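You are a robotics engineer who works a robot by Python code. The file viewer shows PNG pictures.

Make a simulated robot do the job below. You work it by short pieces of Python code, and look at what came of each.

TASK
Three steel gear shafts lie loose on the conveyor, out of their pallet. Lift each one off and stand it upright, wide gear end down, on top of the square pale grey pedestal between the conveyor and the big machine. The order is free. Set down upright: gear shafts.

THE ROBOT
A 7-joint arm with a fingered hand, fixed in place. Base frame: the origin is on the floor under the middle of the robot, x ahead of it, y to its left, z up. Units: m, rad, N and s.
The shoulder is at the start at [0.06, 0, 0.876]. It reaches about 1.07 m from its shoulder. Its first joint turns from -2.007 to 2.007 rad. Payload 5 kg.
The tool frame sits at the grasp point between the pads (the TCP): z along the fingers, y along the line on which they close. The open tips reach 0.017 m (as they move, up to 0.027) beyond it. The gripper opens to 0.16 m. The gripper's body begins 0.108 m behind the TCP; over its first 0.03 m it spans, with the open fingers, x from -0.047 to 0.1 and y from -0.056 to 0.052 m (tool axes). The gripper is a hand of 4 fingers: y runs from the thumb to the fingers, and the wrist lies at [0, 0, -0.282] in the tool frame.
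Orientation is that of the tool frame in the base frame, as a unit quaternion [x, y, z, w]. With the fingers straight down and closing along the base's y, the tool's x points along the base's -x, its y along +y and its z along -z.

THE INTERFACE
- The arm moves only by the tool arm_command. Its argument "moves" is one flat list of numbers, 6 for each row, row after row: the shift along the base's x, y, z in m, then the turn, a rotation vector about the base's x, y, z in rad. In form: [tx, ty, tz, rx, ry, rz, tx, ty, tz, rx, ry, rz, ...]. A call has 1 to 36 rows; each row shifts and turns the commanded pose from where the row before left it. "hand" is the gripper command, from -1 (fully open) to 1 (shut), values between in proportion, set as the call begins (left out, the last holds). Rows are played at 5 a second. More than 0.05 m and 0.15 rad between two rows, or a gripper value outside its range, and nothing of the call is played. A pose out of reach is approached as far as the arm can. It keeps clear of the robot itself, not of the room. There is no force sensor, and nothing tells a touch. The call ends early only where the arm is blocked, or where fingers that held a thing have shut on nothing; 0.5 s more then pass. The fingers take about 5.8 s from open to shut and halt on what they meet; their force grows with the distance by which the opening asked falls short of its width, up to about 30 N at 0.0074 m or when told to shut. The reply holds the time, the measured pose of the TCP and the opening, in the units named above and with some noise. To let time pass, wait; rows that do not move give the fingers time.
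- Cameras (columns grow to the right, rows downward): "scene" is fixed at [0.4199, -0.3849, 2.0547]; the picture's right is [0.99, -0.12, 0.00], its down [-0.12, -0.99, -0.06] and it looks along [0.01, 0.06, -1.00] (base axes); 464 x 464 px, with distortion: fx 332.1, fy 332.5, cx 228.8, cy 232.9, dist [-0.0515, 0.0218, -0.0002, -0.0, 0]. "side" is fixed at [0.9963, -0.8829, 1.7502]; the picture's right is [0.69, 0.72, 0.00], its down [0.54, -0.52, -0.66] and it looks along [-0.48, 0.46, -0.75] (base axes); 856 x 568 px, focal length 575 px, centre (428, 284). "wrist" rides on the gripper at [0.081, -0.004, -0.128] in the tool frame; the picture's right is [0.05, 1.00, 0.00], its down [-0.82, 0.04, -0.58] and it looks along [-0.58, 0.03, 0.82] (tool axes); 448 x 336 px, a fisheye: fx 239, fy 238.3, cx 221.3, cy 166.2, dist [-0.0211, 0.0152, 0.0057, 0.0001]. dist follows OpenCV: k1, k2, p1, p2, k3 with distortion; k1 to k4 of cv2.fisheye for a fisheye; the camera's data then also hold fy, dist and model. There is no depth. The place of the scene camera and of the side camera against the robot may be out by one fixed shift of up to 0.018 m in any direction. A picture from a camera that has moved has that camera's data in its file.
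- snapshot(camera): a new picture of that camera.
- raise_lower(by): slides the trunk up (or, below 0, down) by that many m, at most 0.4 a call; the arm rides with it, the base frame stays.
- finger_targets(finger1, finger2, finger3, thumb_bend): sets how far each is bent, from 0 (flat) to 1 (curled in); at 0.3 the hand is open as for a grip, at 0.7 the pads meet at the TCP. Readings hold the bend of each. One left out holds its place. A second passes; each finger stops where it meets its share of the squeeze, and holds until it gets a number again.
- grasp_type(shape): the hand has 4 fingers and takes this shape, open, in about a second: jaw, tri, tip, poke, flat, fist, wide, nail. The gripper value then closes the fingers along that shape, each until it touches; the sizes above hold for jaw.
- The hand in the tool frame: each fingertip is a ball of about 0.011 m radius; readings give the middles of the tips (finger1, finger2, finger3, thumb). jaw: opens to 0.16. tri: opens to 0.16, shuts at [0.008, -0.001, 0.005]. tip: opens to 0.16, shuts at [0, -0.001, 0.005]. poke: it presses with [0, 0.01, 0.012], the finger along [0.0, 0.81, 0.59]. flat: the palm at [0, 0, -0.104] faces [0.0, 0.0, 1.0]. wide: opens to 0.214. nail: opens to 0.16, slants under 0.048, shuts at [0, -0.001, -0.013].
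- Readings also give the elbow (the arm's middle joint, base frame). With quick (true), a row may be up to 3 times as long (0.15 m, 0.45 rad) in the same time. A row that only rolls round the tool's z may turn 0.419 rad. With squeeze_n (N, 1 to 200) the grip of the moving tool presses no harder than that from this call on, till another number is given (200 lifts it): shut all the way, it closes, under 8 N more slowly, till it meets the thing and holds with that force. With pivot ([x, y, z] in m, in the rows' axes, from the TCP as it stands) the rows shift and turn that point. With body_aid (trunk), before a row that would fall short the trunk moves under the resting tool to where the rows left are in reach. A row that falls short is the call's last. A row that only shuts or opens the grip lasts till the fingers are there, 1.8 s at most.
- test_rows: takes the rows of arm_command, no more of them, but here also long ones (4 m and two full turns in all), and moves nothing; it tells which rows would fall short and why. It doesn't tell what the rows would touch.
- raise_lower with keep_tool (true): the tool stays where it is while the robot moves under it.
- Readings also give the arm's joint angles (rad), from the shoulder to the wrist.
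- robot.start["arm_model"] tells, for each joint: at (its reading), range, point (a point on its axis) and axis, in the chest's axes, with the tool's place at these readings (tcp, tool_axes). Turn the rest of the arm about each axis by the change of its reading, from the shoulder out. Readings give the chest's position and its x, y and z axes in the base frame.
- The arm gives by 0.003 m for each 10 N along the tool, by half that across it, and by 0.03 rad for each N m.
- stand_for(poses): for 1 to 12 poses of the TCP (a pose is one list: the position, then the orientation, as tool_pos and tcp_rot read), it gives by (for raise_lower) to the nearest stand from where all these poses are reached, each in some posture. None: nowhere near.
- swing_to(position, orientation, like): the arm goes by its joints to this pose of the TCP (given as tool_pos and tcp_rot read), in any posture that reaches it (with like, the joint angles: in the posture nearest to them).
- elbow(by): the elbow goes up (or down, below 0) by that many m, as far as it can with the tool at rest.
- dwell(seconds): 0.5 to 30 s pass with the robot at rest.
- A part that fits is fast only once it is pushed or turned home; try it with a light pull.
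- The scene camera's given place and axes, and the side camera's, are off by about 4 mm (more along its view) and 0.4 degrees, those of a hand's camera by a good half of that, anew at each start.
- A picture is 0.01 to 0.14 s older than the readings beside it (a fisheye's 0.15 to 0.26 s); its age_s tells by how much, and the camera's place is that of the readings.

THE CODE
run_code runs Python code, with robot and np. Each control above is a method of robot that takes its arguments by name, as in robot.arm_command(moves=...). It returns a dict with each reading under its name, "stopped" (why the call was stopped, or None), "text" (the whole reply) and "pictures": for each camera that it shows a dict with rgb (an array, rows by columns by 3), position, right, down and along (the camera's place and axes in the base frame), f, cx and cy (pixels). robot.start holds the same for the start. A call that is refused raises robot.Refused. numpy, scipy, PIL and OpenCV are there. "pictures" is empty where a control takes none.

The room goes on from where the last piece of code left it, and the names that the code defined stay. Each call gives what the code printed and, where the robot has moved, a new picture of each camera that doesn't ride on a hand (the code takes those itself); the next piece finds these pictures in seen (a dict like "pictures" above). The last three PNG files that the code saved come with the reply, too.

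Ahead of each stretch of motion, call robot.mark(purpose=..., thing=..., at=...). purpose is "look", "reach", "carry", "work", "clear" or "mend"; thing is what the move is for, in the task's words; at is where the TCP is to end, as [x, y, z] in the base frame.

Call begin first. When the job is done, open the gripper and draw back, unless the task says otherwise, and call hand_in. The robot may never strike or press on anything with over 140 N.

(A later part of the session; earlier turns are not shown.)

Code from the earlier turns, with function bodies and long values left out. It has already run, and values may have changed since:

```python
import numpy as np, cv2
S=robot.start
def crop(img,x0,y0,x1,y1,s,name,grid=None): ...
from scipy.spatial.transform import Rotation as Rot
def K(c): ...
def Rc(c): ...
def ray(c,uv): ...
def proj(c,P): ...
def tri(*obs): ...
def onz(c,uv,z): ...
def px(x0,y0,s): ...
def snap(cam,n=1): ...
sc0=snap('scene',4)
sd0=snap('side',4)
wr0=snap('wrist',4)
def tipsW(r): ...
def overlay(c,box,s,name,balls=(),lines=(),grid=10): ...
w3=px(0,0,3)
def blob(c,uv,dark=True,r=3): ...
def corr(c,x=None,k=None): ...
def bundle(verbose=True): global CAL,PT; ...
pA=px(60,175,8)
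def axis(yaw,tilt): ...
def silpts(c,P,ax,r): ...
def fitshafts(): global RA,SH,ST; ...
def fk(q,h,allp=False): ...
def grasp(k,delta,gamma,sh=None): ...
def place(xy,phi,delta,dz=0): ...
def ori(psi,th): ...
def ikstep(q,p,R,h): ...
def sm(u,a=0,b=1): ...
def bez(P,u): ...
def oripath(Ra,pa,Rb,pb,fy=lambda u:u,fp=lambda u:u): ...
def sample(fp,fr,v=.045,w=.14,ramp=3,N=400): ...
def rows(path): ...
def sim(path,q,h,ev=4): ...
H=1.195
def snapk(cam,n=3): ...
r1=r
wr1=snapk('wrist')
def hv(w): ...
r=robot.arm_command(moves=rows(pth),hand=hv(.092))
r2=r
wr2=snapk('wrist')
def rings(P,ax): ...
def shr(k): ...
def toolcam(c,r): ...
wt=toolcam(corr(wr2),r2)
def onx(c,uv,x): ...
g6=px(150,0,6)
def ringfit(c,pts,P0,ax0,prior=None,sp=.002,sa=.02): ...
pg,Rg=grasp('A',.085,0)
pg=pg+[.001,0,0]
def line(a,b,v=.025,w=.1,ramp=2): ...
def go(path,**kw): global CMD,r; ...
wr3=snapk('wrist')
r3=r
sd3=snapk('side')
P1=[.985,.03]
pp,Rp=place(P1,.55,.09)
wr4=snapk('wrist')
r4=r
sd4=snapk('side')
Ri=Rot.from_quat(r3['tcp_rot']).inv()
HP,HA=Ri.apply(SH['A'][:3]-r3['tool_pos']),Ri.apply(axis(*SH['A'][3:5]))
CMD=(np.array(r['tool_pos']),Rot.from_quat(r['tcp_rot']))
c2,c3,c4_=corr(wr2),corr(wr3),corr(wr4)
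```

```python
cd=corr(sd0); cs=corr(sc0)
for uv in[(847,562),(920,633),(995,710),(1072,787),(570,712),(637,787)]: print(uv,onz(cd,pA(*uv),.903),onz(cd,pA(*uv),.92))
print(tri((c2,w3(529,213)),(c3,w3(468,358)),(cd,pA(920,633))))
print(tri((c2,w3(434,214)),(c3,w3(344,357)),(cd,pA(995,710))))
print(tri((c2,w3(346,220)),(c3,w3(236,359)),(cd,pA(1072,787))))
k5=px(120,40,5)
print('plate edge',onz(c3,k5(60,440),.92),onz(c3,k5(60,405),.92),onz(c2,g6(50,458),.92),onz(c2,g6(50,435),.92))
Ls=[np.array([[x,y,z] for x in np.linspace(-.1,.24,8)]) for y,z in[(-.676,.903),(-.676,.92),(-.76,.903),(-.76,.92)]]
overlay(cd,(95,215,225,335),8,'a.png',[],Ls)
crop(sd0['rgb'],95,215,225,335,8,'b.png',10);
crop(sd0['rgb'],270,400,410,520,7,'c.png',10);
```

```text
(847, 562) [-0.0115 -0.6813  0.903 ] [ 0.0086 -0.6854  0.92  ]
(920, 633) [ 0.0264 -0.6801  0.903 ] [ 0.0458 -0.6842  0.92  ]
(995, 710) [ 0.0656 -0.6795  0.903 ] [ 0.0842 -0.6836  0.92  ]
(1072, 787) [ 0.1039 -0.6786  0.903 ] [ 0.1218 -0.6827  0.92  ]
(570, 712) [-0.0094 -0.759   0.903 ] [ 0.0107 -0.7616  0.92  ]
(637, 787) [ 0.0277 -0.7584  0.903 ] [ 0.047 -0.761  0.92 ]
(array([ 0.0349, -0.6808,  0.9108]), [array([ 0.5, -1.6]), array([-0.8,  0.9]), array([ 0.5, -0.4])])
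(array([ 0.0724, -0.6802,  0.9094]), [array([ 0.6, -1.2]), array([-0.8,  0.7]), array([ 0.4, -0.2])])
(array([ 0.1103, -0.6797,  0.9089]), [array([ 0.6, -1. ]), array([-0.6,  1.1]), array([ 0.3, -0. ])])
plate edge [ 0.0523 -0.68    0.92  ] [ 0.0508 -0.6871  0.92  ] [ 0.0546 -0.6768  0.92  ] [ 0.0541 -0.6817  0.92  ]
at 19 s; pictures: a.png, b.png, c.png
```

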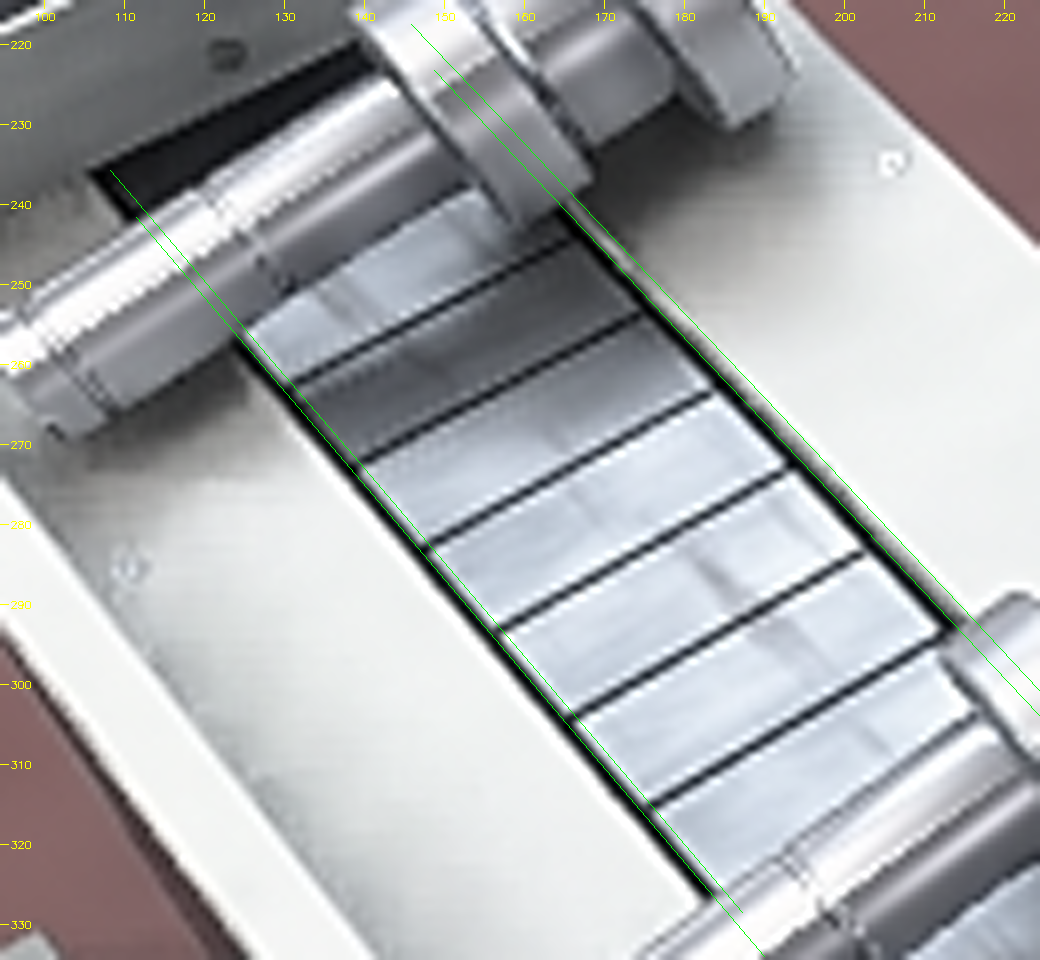

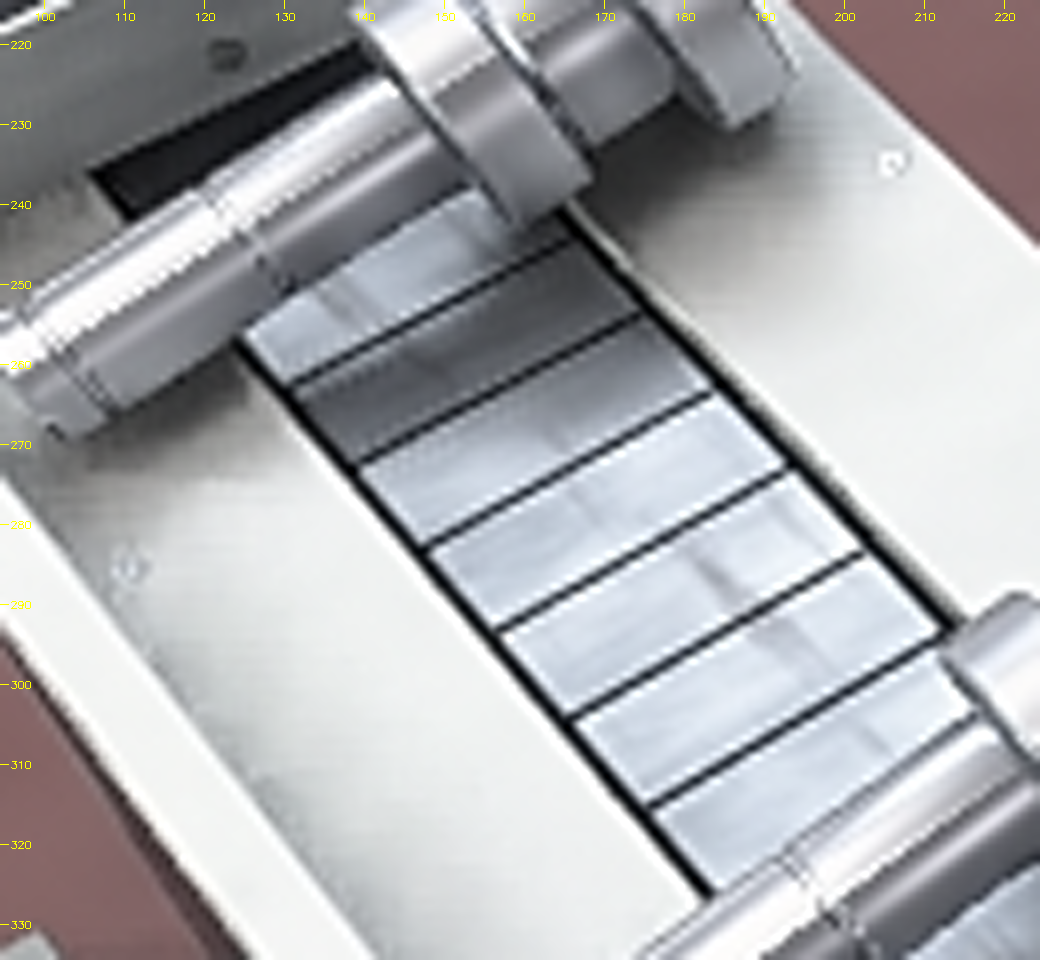

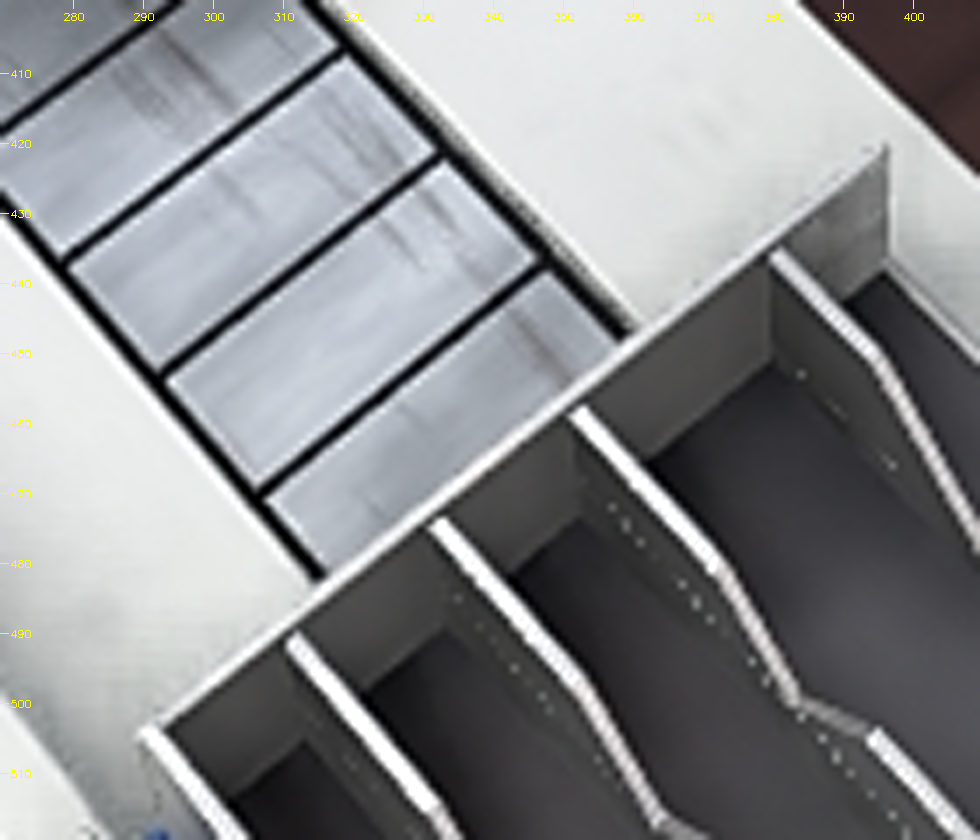

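```python
def rimpts(c,f,d): return [(c,ST[s],RA[k],[f(*u) for u in d[n]]) for n,(s,k) in {'g':(4,2),'t2':(3,1),'b2':(2,1),'t1':(1,0),'b1':(0,0)}.items() if n in d]
d3={'g':[(365,100),(560,131),(720,112)],'t2':[(243,520),(330,630),(540,692),(700,665),(785,560)],'b2':[(320,740),(540,828),(660,795)],'t1':[(222,820),(330,995),(530,1046),(700,985)],'b1':[(300,1030),(510,1114),(690,1050)]}
P,a,e=ringfit(wt,rimpts(wt,k5,d3),HP,HA,sp=.01,sa=.05); print(P,a,e,'gear centre in tool',P+a*.066)
R3=Rot.from_quat(r3['tcp_rot']); print('world',R3.apply(P)+r3['tool_pos'],R3.apply(a),R3.apply(P+a*.066)+r3['tool_pos'])
print(toolcam(wr3,r3)['position'],Rc(toolcam(wr3,r3)),toolcam(wr2,r2)['position'],Rc(toolcam(wr2,r2)))
```

```text
[-0.0667  0.0022  0.0063] [ 0.996  -0.0127 -0.0889] [ 2.8 -1.2  1.2  0.8 -1.1  2.   3.1 -1.6 -5.7 -1.3 -2.5  2.6  0.5  0.7
  0.7 -0.1  0.6  1.6 -0.1  0.2  0.   0.2  0.2] gear centre in tool [-0.001   0.0013  0.0004]
world [-0.0193 -0.6204  0.9628] [ 0.01   -0.9897 -0.143 ] [-0.0186 -0.6857  0.9533]
[ 0.0812 -0.0025 -0.128 ] [[ 0.0524  0.9987  0.0008]
 [-0.8164  0.0433 -0.576 ]
 [-0.5751  0.0296  0.8176]] [ 0.0804 -0.0039 -0.1285] [[ 0.0537  0.9985 -0.0007]
 [-0.8146  0.0433 -0.5784]
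 [-0.5775  0.0316  0.8158]]
at 19 s; pictures: none, as the robot has not moved
```

```python
SH['A']=np.array([-.0188,-.6206,.9627,.002,.142]); ST[2]=.056
DZ=-.018; SG=.0655
pg,Rg=grasp('A',.085,0); pg=pg+[.0015,0,0]; print(pg)
robot.mark(purpose='mend',thing='left gear shaft',at=pg.tolist())
top=pg+np.array([0,-.14,1])*(CMD[0][2]-pg[2])
go(line(CMD,(top,Rg),v=.001,ramp=0),hand=hv(.087))
if r['grip_width']>.084:
    go(line(CMD,(pg,Rg),v=.016,ramp=3))
wr5=snapk('wrist'); r5=r
overlay(corr(wr5),(0,0,448,336),3,'b.png',[(t,.011) for t in tipsW(r)],shr('A'),20);
```

```text
[-0.0182 -0.6814  0.9359]
None t 21.7 pos [-0.0172, -0.6938, 1.012] err [ 0.001  -0.0019  0.0011] rot err [ 0.0012 -0.0012 -0.0036] w 0.0862 [0.48, 0.48, 0.48, 0.48] [[0.0296, 0.0545, 0.006], [0.0006, 0.0542, 0.007], [-0.0304, 0.0543, 0.0058], [-0.0002, -0.0566, 0.0035]] [1.471, 1.197, -0.688, 0.634, -0.105, 2.039, 0.602]
None t 23.8 pos [-0.0156, -0.6814, 0.9378] err [ 0.0026 -0.      0.0019] rot err [ 0.0012 -0.0012 -0.0036] w 0.0864 [0.48, 0.48, 0.48, 0.48] [[0.0296, 0.0545, 0.006], [0.0006, 0.0542, 0.007], [-0.0304, 0.0543, 0.0058], [-0.0002, -0.0566, 0.0035]] [1.431, 1.225, -0.665, 0.796, 0.017, 1.801, 0.684]
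at 24 s; pictures: scene, side, b.png
```

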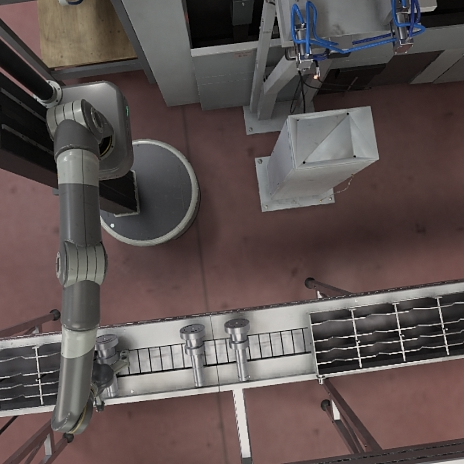

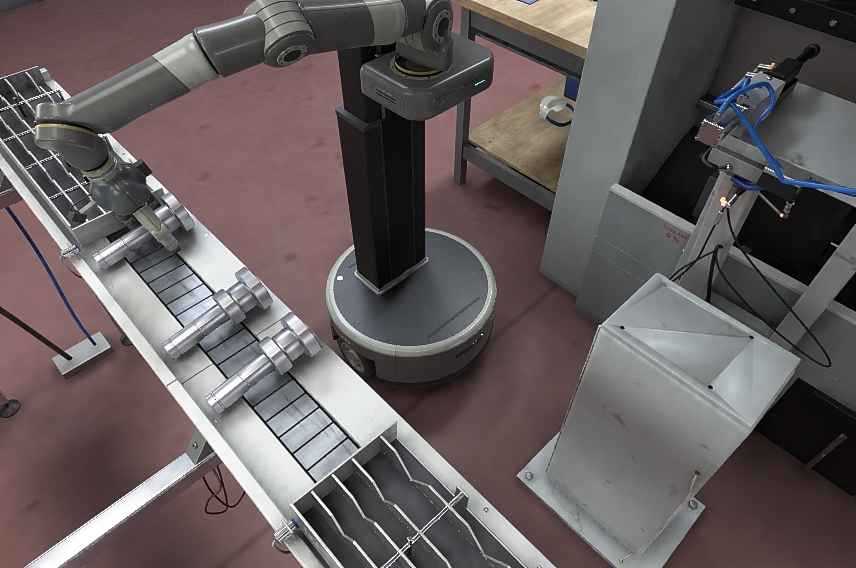

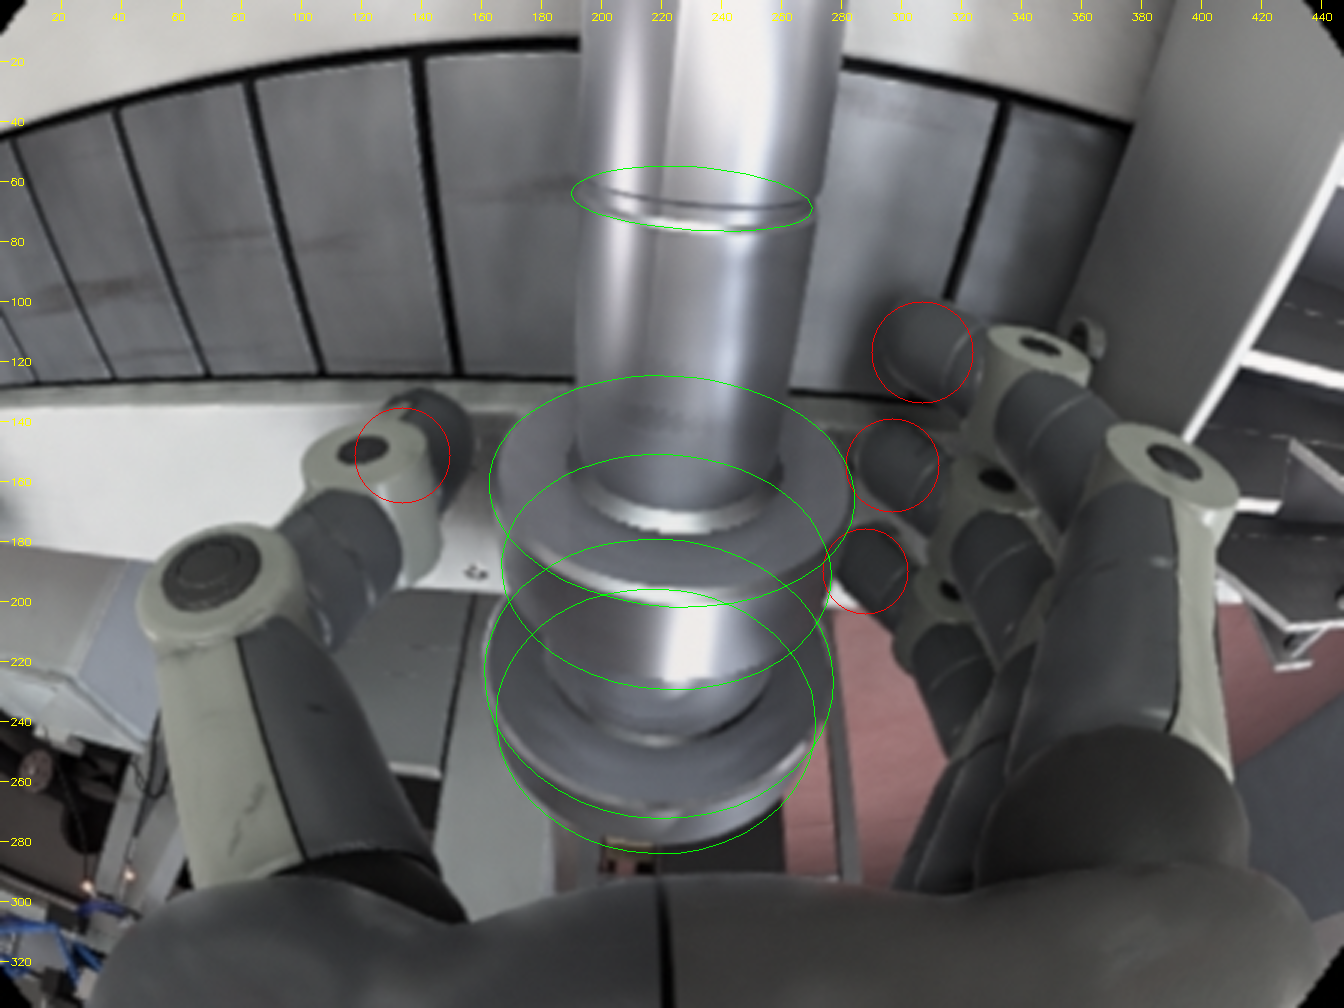

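```python
go([CMD]*2,hand=1)
r=robot.dwell(seconds=1.0); print(r['text'])
wr6=snapk('wrist'); r6=r
overlay(corr(wr6),(0,0,448,336),3,'b.png',[(t,.011) for t in tipsW(r)],shr('A'),20);
```

```text
None t 27.7 pos [-0.0158, -0.6822, 0.9359] err [ 0.0024 -0.0008  0.    ] rot err [ 0.0054  0.003  -0.0031] w 0.0396 [0.71, 0.58, 0.61, 0.57] [[0.0299, 0.0089, 0.0059], [-0.0002, 0.0345, 0.006], [-0.0296, 0.0282, 0.0073], [-0.0011, -0.0368, 0.003]] [1.426, 1.227, -0.667, 0.798, 0.016, 1.798, 0.688]
time: 28.7
tool_pos: [-0.0158, -0.6822, 0.9359]
tcp_rot: [-0.702, 0.703, 0.083, 0.081]
grip_width: 0.0396
shape: jaw
bend: [0.71, 0.58, 0.61, 0.57]
fingertips: [[0.0299, 0.0089, 0.0059], [-0.0002, 0.0345, 0.006], [-0.0296, 0.0282, 0.0073], [-0.0011, -0.0368, 0.003]]
joint angles: [1.426, 1.227, -0.667, 0.799, 0.017, 1.796, 0.688]
elbow: [0.0906, -0.3754, 1.2939]
trunk travel left (down, up): [-0.804, 0.186]
chest position: [-0.0002, 0.0006, 1.1945]
chest axes: [[1.0, 0.0, -0.0001], [0.0, 1.0, 0.0004], [0.0001, -0.0004, 1.0]]
at 29 s; pictures: scene, side, b.png
```

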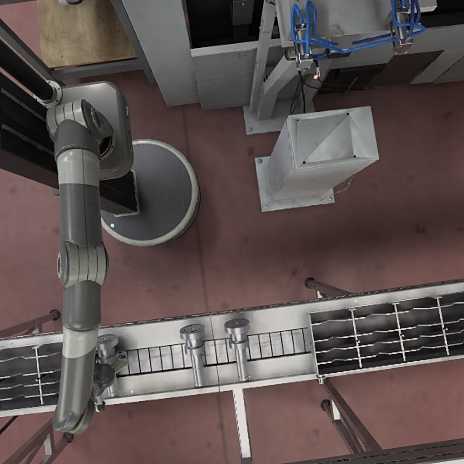

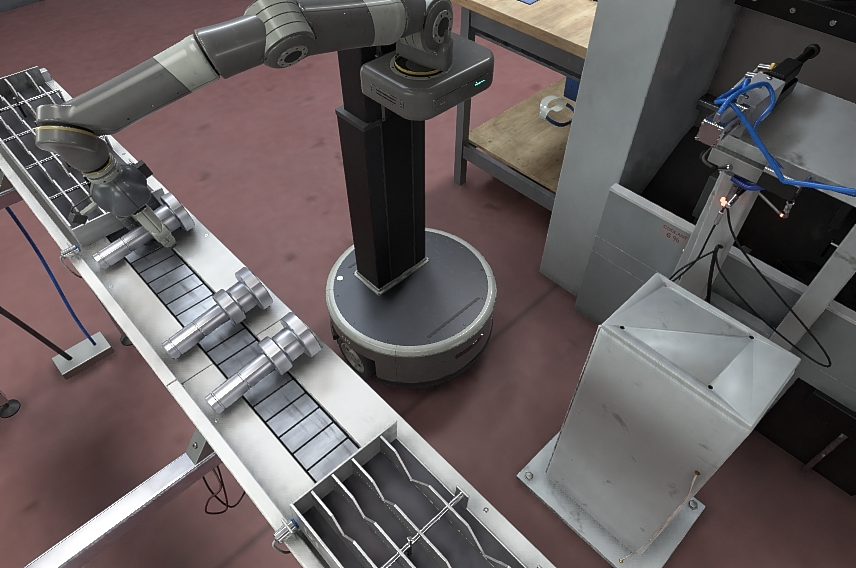

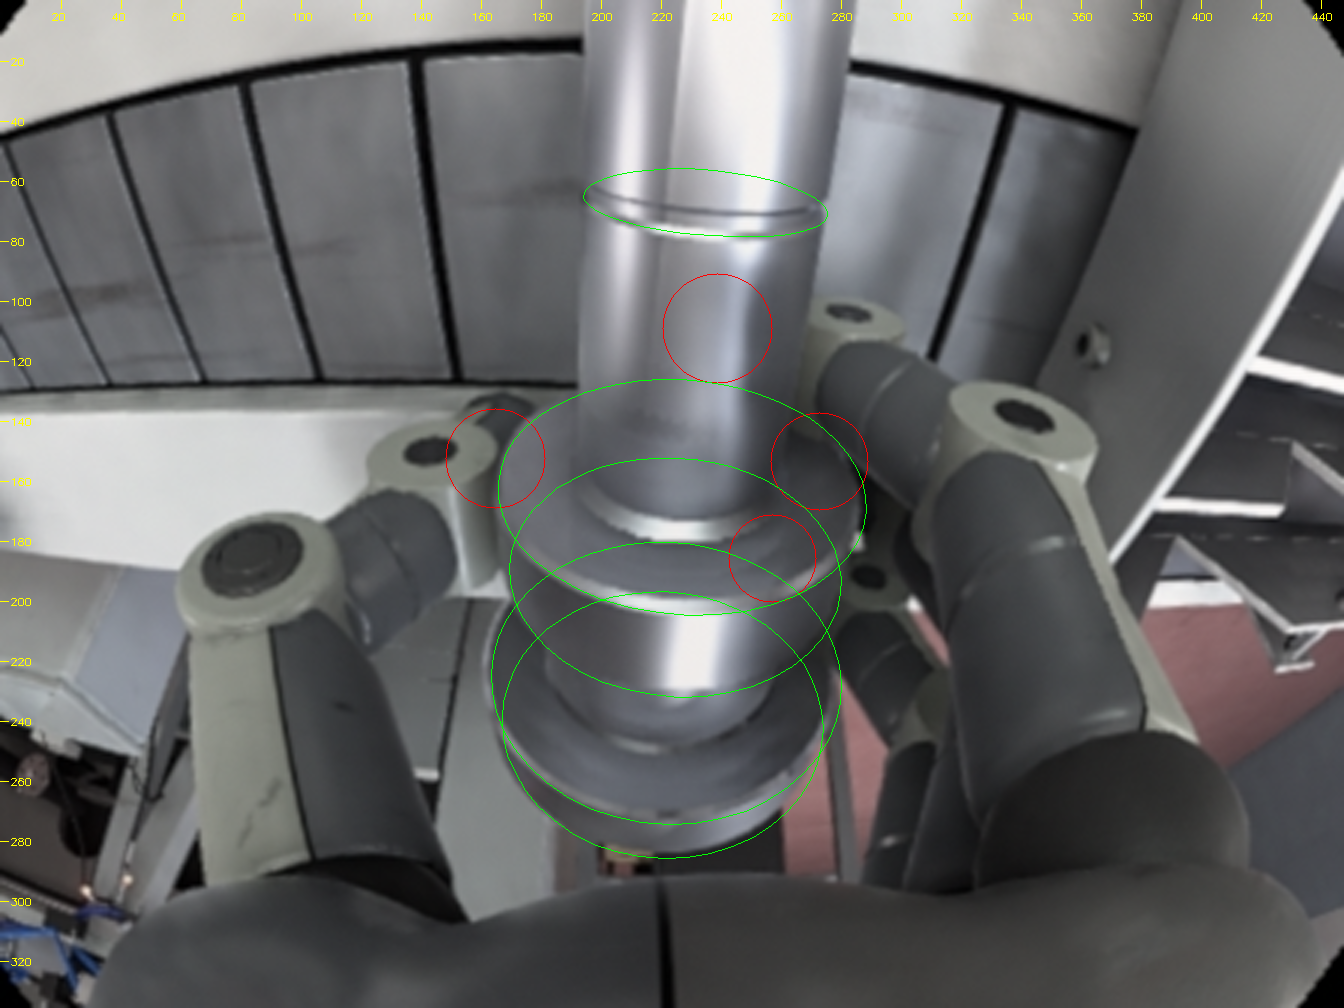

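```python
robot.mark(purpose='carry',thing='left gear shaft',at=pp.tolist())
Ri=Rot.from_quat(r6['tcp_rot']).inv(); HP,HA=Ri.apply(SH['A'][:3]-r6['tool_pos']),Ri.apply(axis(*SH['A'][3:5])); print(HP,HA)
go(line(CMD,(pg+[0,0,.028],Rg),v=.006,ramp=2))
wr7=snapk('wrist'); r7=r; sd7=snapk('side'); print(r['text'])
overlay(toolcam(corr(wr7),r7),(0,0,448,336),3,'b.png',[(np.array(t),.011) for t in r['fingertips']],rings(HP,HA),20)
overlay(toolcam(corr(sd7),r7),(40,110,220,280),5,'c.png',[],rings(HP,HA));
```

```text
[-0.0661  0.0031 -0.0119] [ 0.9959 -0.0035 -0.0903]
None t 31.2 pos [-0.0176, -0.6804, 0.9641] err [0.0006 0.001  0.0002] rot err [ 0.004  -0.0041 -0.0039] w 0.0384 [0.7, 0.57, 0.61, 0.57] [[0.0299, 0.0098, 0.0052], [0.0004, 0.0356, 0.0069], [-0.0296, 0.0282, 0.0073], [0.0001, -0.0371, 0.004]] [1.422, 1.182, -0.674, 0.812, -0.014, 1.841, 0.661]
time: 31.2
tool_pos: [-0.0176, -0.6804, 0.9641]
tcp_rot: [-0.702, 0.703, 0.08, 0.083]
grip_width: 0.0384
shape: jaw
bend: [0.7, 0.57, 0.61, 0.57]
fingertips: [[0.0299, 0.0098, 0.0052], [0.0004, 0.0356, 0.0069], [-0.0296, 0.0282, 0.0073], [0.0001, -0.0371, 0.004]]
joint angles: [1.422, 1.182, -0.674, 0.812, -0.014, 1.841, 0.661]
elbow: [0.0915, -0.3694, 1.3133]
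joints allow a turn about the tool's z of: [3.142, -4.014]
trunk travel left (down, up): [-0.804, 0.186]
chest position: [-0.0001, -0.0025, 1.1951]
chest axes: [[1.0, 0.0, 0.0], [0.0, 1.0, 0.0024], [0.0, -0.0024, 1.0]]
at 31 s; pictures: scene, side, b.png, c.png
```

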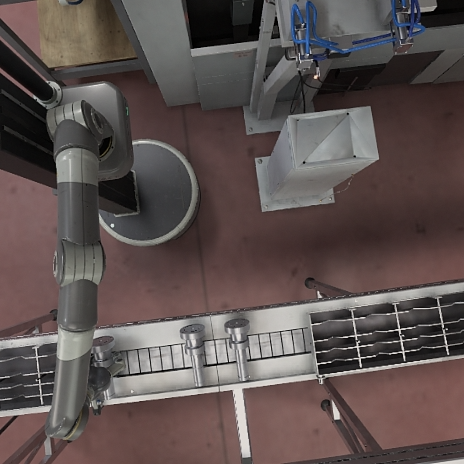

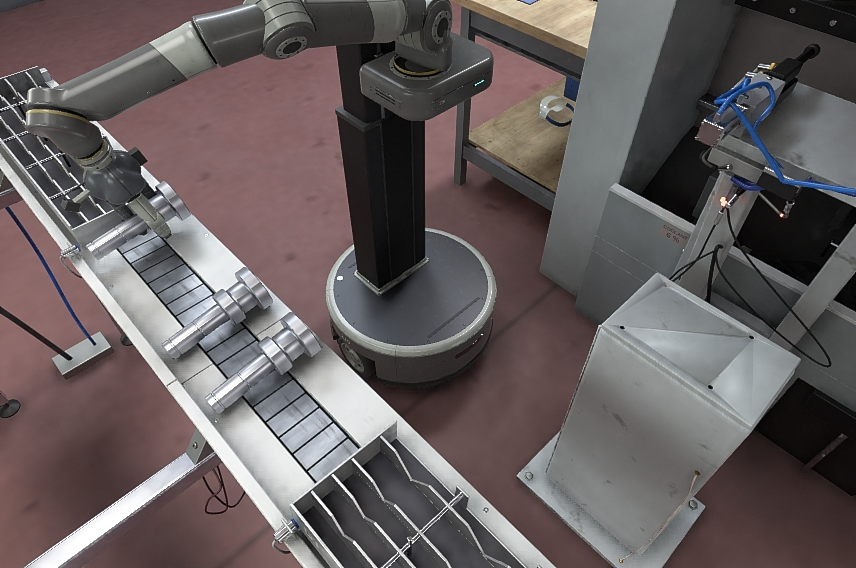

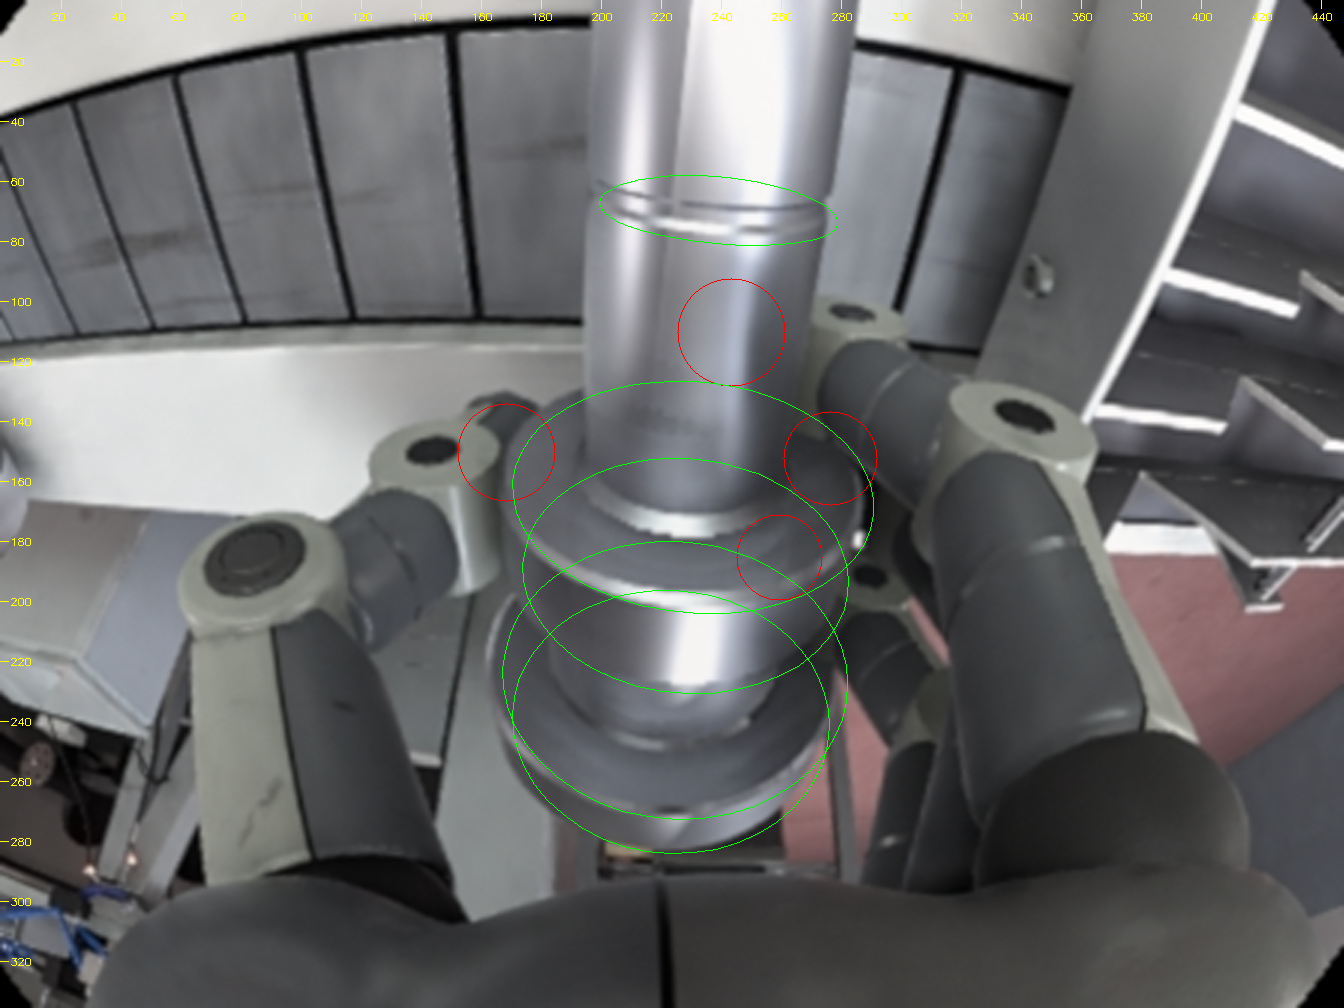

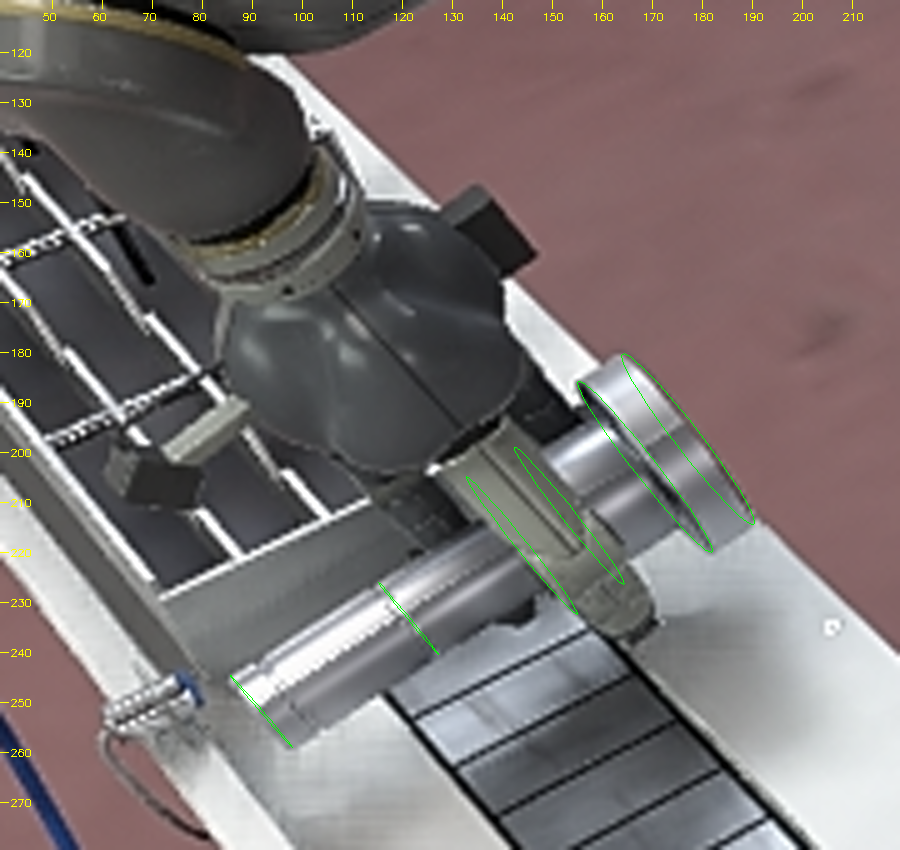

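```python
WT=dict(wt)
ws=[toolcam(corr(c),q) for c,q in[(wr0,S),(wr1,r1),(wr2,r2),(wr3,r3),(wr4,r4),(wr5,r5),(wr6,r6),(wr7,r7)]]
WT['position']=np.mean([c['position'] for c in ws],0); WT['right'],WT['down'],WT['along']=Rot.from_matrix([Rc(c) for c in ws]).mean().as_matrix()
print(WT['position'],np.std([c['position'] for c in ws],0))
def wtool(c): d=dict(WT); d['rgb']=c['rgb']; return d
crop(wr7['rgb'],130,0,330,290,4,'a.png',10)
crop(sd7['rgb'],75,170,200,270,8,'b.png',10);
```

```text
[ 0.0819 -0.0042 -0.1277] [0.0008 0.0012 0.0009]
at 31 s; pictures: a.png, b.png
```

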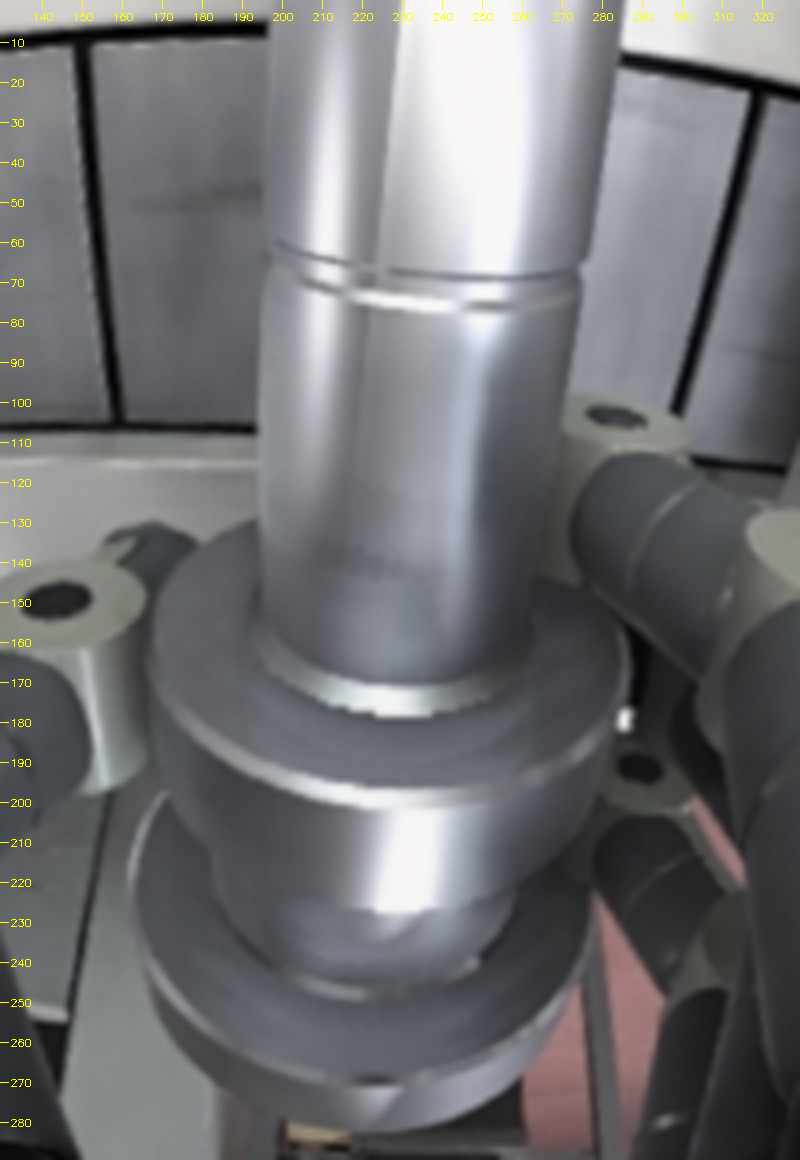

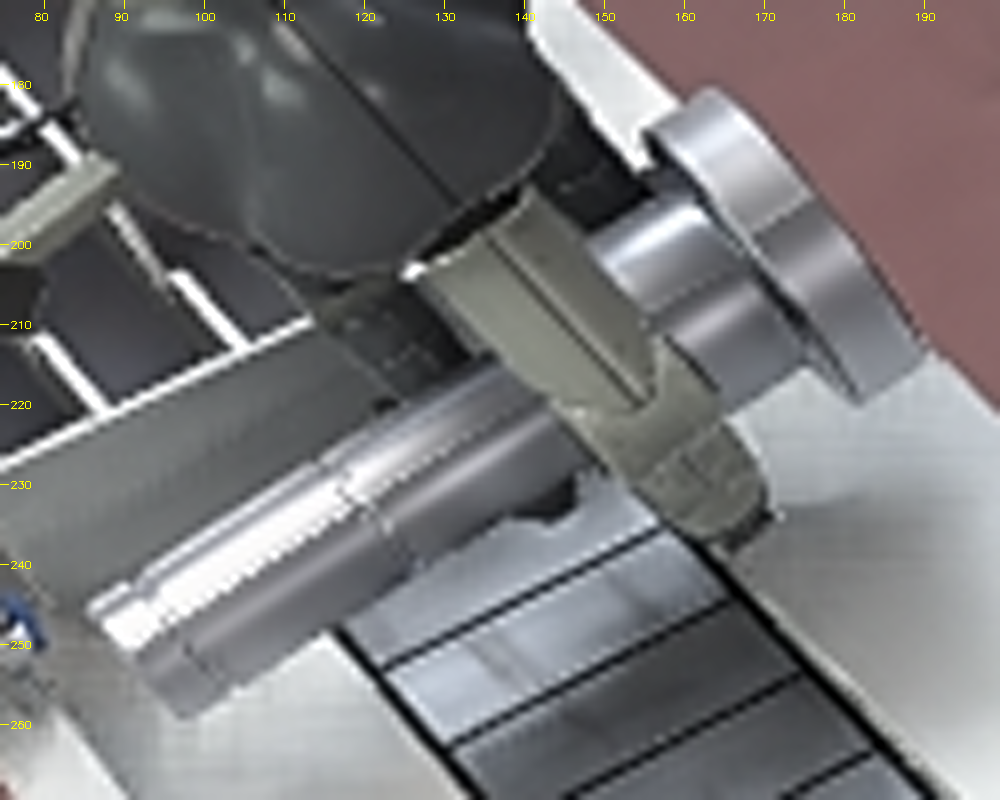

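```python
m4=px(130,0,4); n8=px(75,170,8); ST[2]=.057
d7={'g':[(268,258),(440,290),(584,275)],'t2':[(148,660),(250,765),(430,800),(570,755),(630,660)],'b2':[(230,865),(400,913),(530,872)],'t1':[(130,890),(220,1035),(370,1082),(520,1030),(597,910)],'b1':[(220,1085),(380,1131),(510,1085)]}
ts=toolcam(corr(sd7),r7)
pts=rimpts(WT,m4,d7)+[(ts,ST[6],RA[3],[n8(88,608),n8(183,720)])]
HP,HA,e=ringfit(WT,pts,HP,HA,sp=.003,sa=.015); print(HP,HA,e)
RB=RA[0]; ZP=.804
def shaftpose(F,phi,th,gap):
    # F: where the base's middle would stand if uprighted about the low edge; th: elevation of the axis
    u=np.array([np.cos(phi),np.sin(phi),0]); z=np.array([0,0,1.])
    a=np.cos(th)*u+np.sin(th)*z; n=-np.sin(th)*u+np.cos(th)*z
    B=np.r_[F,ZP+gap]+RB*u+RB*n
    zz=np.array([0,0,1.]); zz=zz-HA*(zz@HA); zz/=np.linalg.norm(zz)
    R=Rot.from_matrix(np.c_[a,np.cross(-n,a),-n]@np.c_[HA,np.cross(zz,HA),zz].T)
    return B-R.apply(HP),R
PHI=.5
ph,Rh=shaftpose([.755,-.045],PHI,.17,.04); print(ph,ph+Rh.apply([0,0,-.282]))
p0=CMD[0]
car=sample(lambda u:bez([p0,p0+[0,.03,.17],[.38,-.62,1.09],[.72,-.30,1.03],ph+[-.03,-.05,.09],ph],u),oripath(CMD[1],(-np.pi/2,np.pi/2+.22),Rh,(PHI,np.pi/2-.08),fy=lambda u:sm(u,.03,1),fp=lambda u:sm(u,0,.5)),v=.041,w=.12,ramp=5)
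print(len(car)-1); q=sim(car,np.array(r['joint angles']),H,3)
up=sample(lambda u:shaftpose(np.array([.755,-.045])+sm(u,.1,1)*np.array([.23,.075]),PHI,.17+1.4*min(1,u*1.3),.004+.036*(1-sm(u,0,.15)))[0],lambda u:shaftpose([0,0],PHI,.17+1.4*min(1,u*1.3),0)[1],v=.02,w=.08)
q=sim(up,q,H,3)
tp=car[::2]+[car[-1]]+up[2::2]+[up[-1]]
print(len(tp),robot.test_rows(moves=rows(tp))['text'])
```

```text
[-0.0641  0.0021 -0.0108] [ 0.9955  0.0054 -0.0942] [ 0.7 -1.7  1.  -0.9 -0.3  0.1 -0.9 -0.6  1.5  2.3  0.7 -0.1 -1.2 -0.6
 -2.7  0.1  0.1  0.3  1.1 -0.3 -0.5  0.7 -0.4  0.4 -0.5 -0.4]
[0.8411 0.0048 0.8793] [ 0.8224 -0.0054  1.1605]
35
0 [-0.018 -0.681  0.964] [ 1.43  1.19 -0.67  0.79 -0.02  1.85  0.66] 0.02 0.75  
3 [-0.008 -0.673  1.002] [ 1.39  1.11 -0.69  0.86 -0.04  1.86  0.64] 0.04 0.742  
6 [ 0.071 -0.646  1.054] [ 1.18  0.91 -0.71  1.13 -0.02  1.72  0.68] 0.11 0.701  
9 [ 0.182 -0.602  1.071] [ 0.93  0.73 -0.7   1.38  0.02  1.5   0.73] 0.08 0.652  
12 [ 0.291 -0.549  1.071] [ 0.71  0.62 -0.67  1.54  0.05  1.31  0.78] 0.07 0.615  
15 [ 0.395 -0.488  1.063] [ 0.53  0.57 -0.61  1.62  0.06  1.19  0.81] 0.05 0.595  
18 [ 0.493 -0.417  1.049] [ 0.39  0.58 -0.52  1.61  0.06  1.13  0.81] 0.04 0.597  
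21 [ 0.584 -0.34   1.03 ] [ 0.28  0.65 -0.43  1.54  0.03  1.12  0.79] 0.04 0.616  
24 [ 0.668 -0.255  1.007] [ 0.18  0.74 -0.35  1.41  0.    1.14  0.75] 0.05 0.646  
27 [ 0.742 -0.163  0.978] [ 0.09  0.88 -0.27  1.22 -0.04  1.18  0.69] 0.07 0.684  
30 [ 0.803 -0.067  0.938] [ 0.01  1.06 -0.21  0.96 -0.1   1.26  0.62] 0.1 0.728  
33 [ 0.835 -0.007  0.895] [-0.05  1.23 -0.19  0.73 -0.14  1.33  0.59] 0.06 0.757  
35 [0.841 0.005 0.879] [-0.05  1.29 -0.19  0.66 -0.14  1.34  0.6 ] 0.02 0.763  
0 [0.841 0.005 0.879] [-0.05  1.29 -0.19  0.66 -0.14  1.34  0.6 ] 0.0 0.763  
3 [0.837 0.003 0.872] [-0.02  1.17 -0.12  0.94 -0.02  1.04  0.62] 0.15 0.732  
6 [ 0.834 -0.     0.861] [0.13 1.06 0.08 1.25 0.2  0.59 0.53] 0.12 0.679  
9 [0.85  0.002 0.869] [0.38 1.08 0.39 1.38 0.36 0.28 0.33] 0.12 0.652  
12 [0.88  0.009 0.874] [0.63 1.28 0.77 1.39 0.35 0.06 0.12] 0.13 0.65  
15 [0.914 0.017 0.876] [ 0.77  1.61  1.12  1.29  0.17 -0.01 -0.08] 0.12 0.67  
18 [0.947 0.025 0.873] [ 0.77  1.98  1.49  1.11 -0.08  0.13 -0.35] 0.14 0.705  
21 [0.985 0.036 0.871] [ 0.58  2.11  1.78  0.81 -0.18  0.34 -0.57] 0.09 0.747  
23 [0.999 0.04  0.871] [ 0.51  2.09  1.81  0.7  -0.18  0.39 -0.59] 0.04 0.759  
31 every row is in reach
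fingertips at the last pose, as now bent (base frame): [[1.013, 0.036, 0.901], [1.024, 0.012, 0.871], [1.017, 0.018, 0.841], [0.986, 0.075, 0.871]]
at 31 s; pictures: scene, side
```

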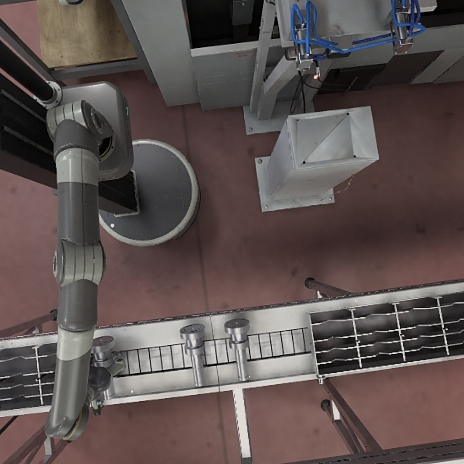

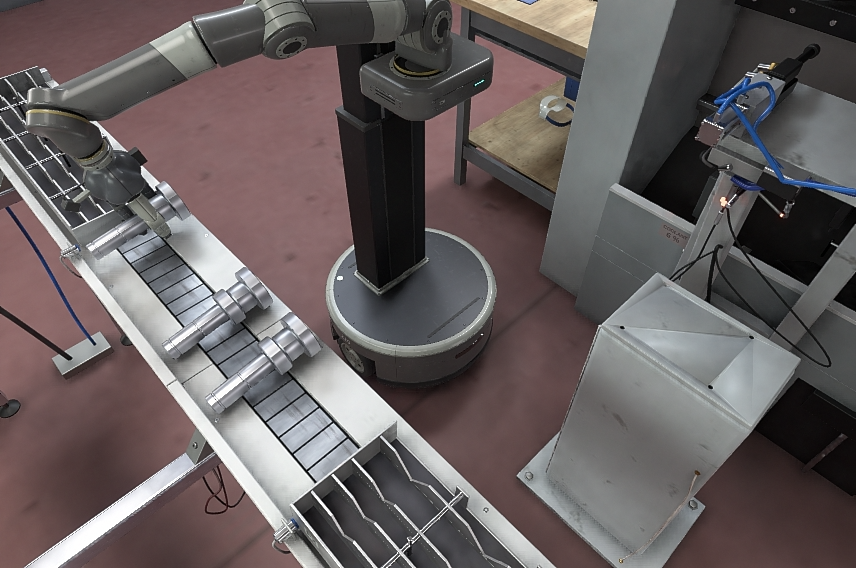

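```python
go(car)
wr8=snapk('wrist'); r8=r; sd8=snapk('side'); sc8=snapk('scene'); print(r['text'])
def held(q):
    R=Rot.from_quat(q['tcp_rot']); return np.array(q['tool_pos'])+R.apply(HP),R.apply(HA)
def pedlines():
    C=np.array([[.7245,-.104,ZP],[1.052,-.104,ZP],[1.052,.108,ZP],[.7245,.108,ZP],[.7245,-.104,ZP]])
    return [np.linspace(a,b,20) for a,b in zip(C[:-1],C[1:])]
HOLES=[(np.array([x,y,ZP]),.003) for x in(.7589,.9582) for y in(-.0844,.0871)]
overlay(corr(wr8),(0,0,448,336),3,'a.png',HOLES,rings(*held(r8))+pedlines(),20)
overlay(corr(sd8),(570,160,830,440),4,'b.png',[],rings(*held(r8)),20);
```

```text
None t 39.5 pos [0.8423, 0.0063, 0.8797] err [0.0012 0.0015 0.0004] rot err [ 0.0012  0.0017 -0.0037] w 0.0381 [0.7, 0.57, 0.61, 0.58] [[0.0301, 0.0111, 0.0053], [0.0004, 0.0356, 0.0069], [-0.0299, 0.0295, 0.0071], [0.0001, -0.0371, 0.004]] [-0.058, 1.276, -0.197, 0.681, -0.127, 1.337, 0.599]
time: 39.5
tool_pos: [0.8423, 0.0063, 0.8797]
tcp_rot: [0.968, 0.248, 0.036, -0.01]
grip_width: 0.0381
shape: jaw
bend: [0.7, 0.57, 0.61, 0.58]
fingertips: [[0.0301, 0.0111, 0.0053], [0.0004, 0.0356, 0.0069], [-0.0299, 0.0295, 0.0071], [0.0001, -0.0371, 0.004]]
joint angles: [-0.058, 1.276, -0.197, 0.681, -0.127, 1.337, 0.599]
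elbow: [0.4408, 0.0134, 1.2698]
joints allow a turn about the tool's z of: [2.618, -3.84]
trunk travel left (down, up): [-0.804, 0.186]
chest position: [0.0026, -0.0002, 1.1948]
chest axes: [[1.0, 0.0, -0.0024], [0.0, 1.0, 0.0], [0.0024, 0.0, 1.0]]
at 39 s; pictures: scene, side, a.png, b.png
```

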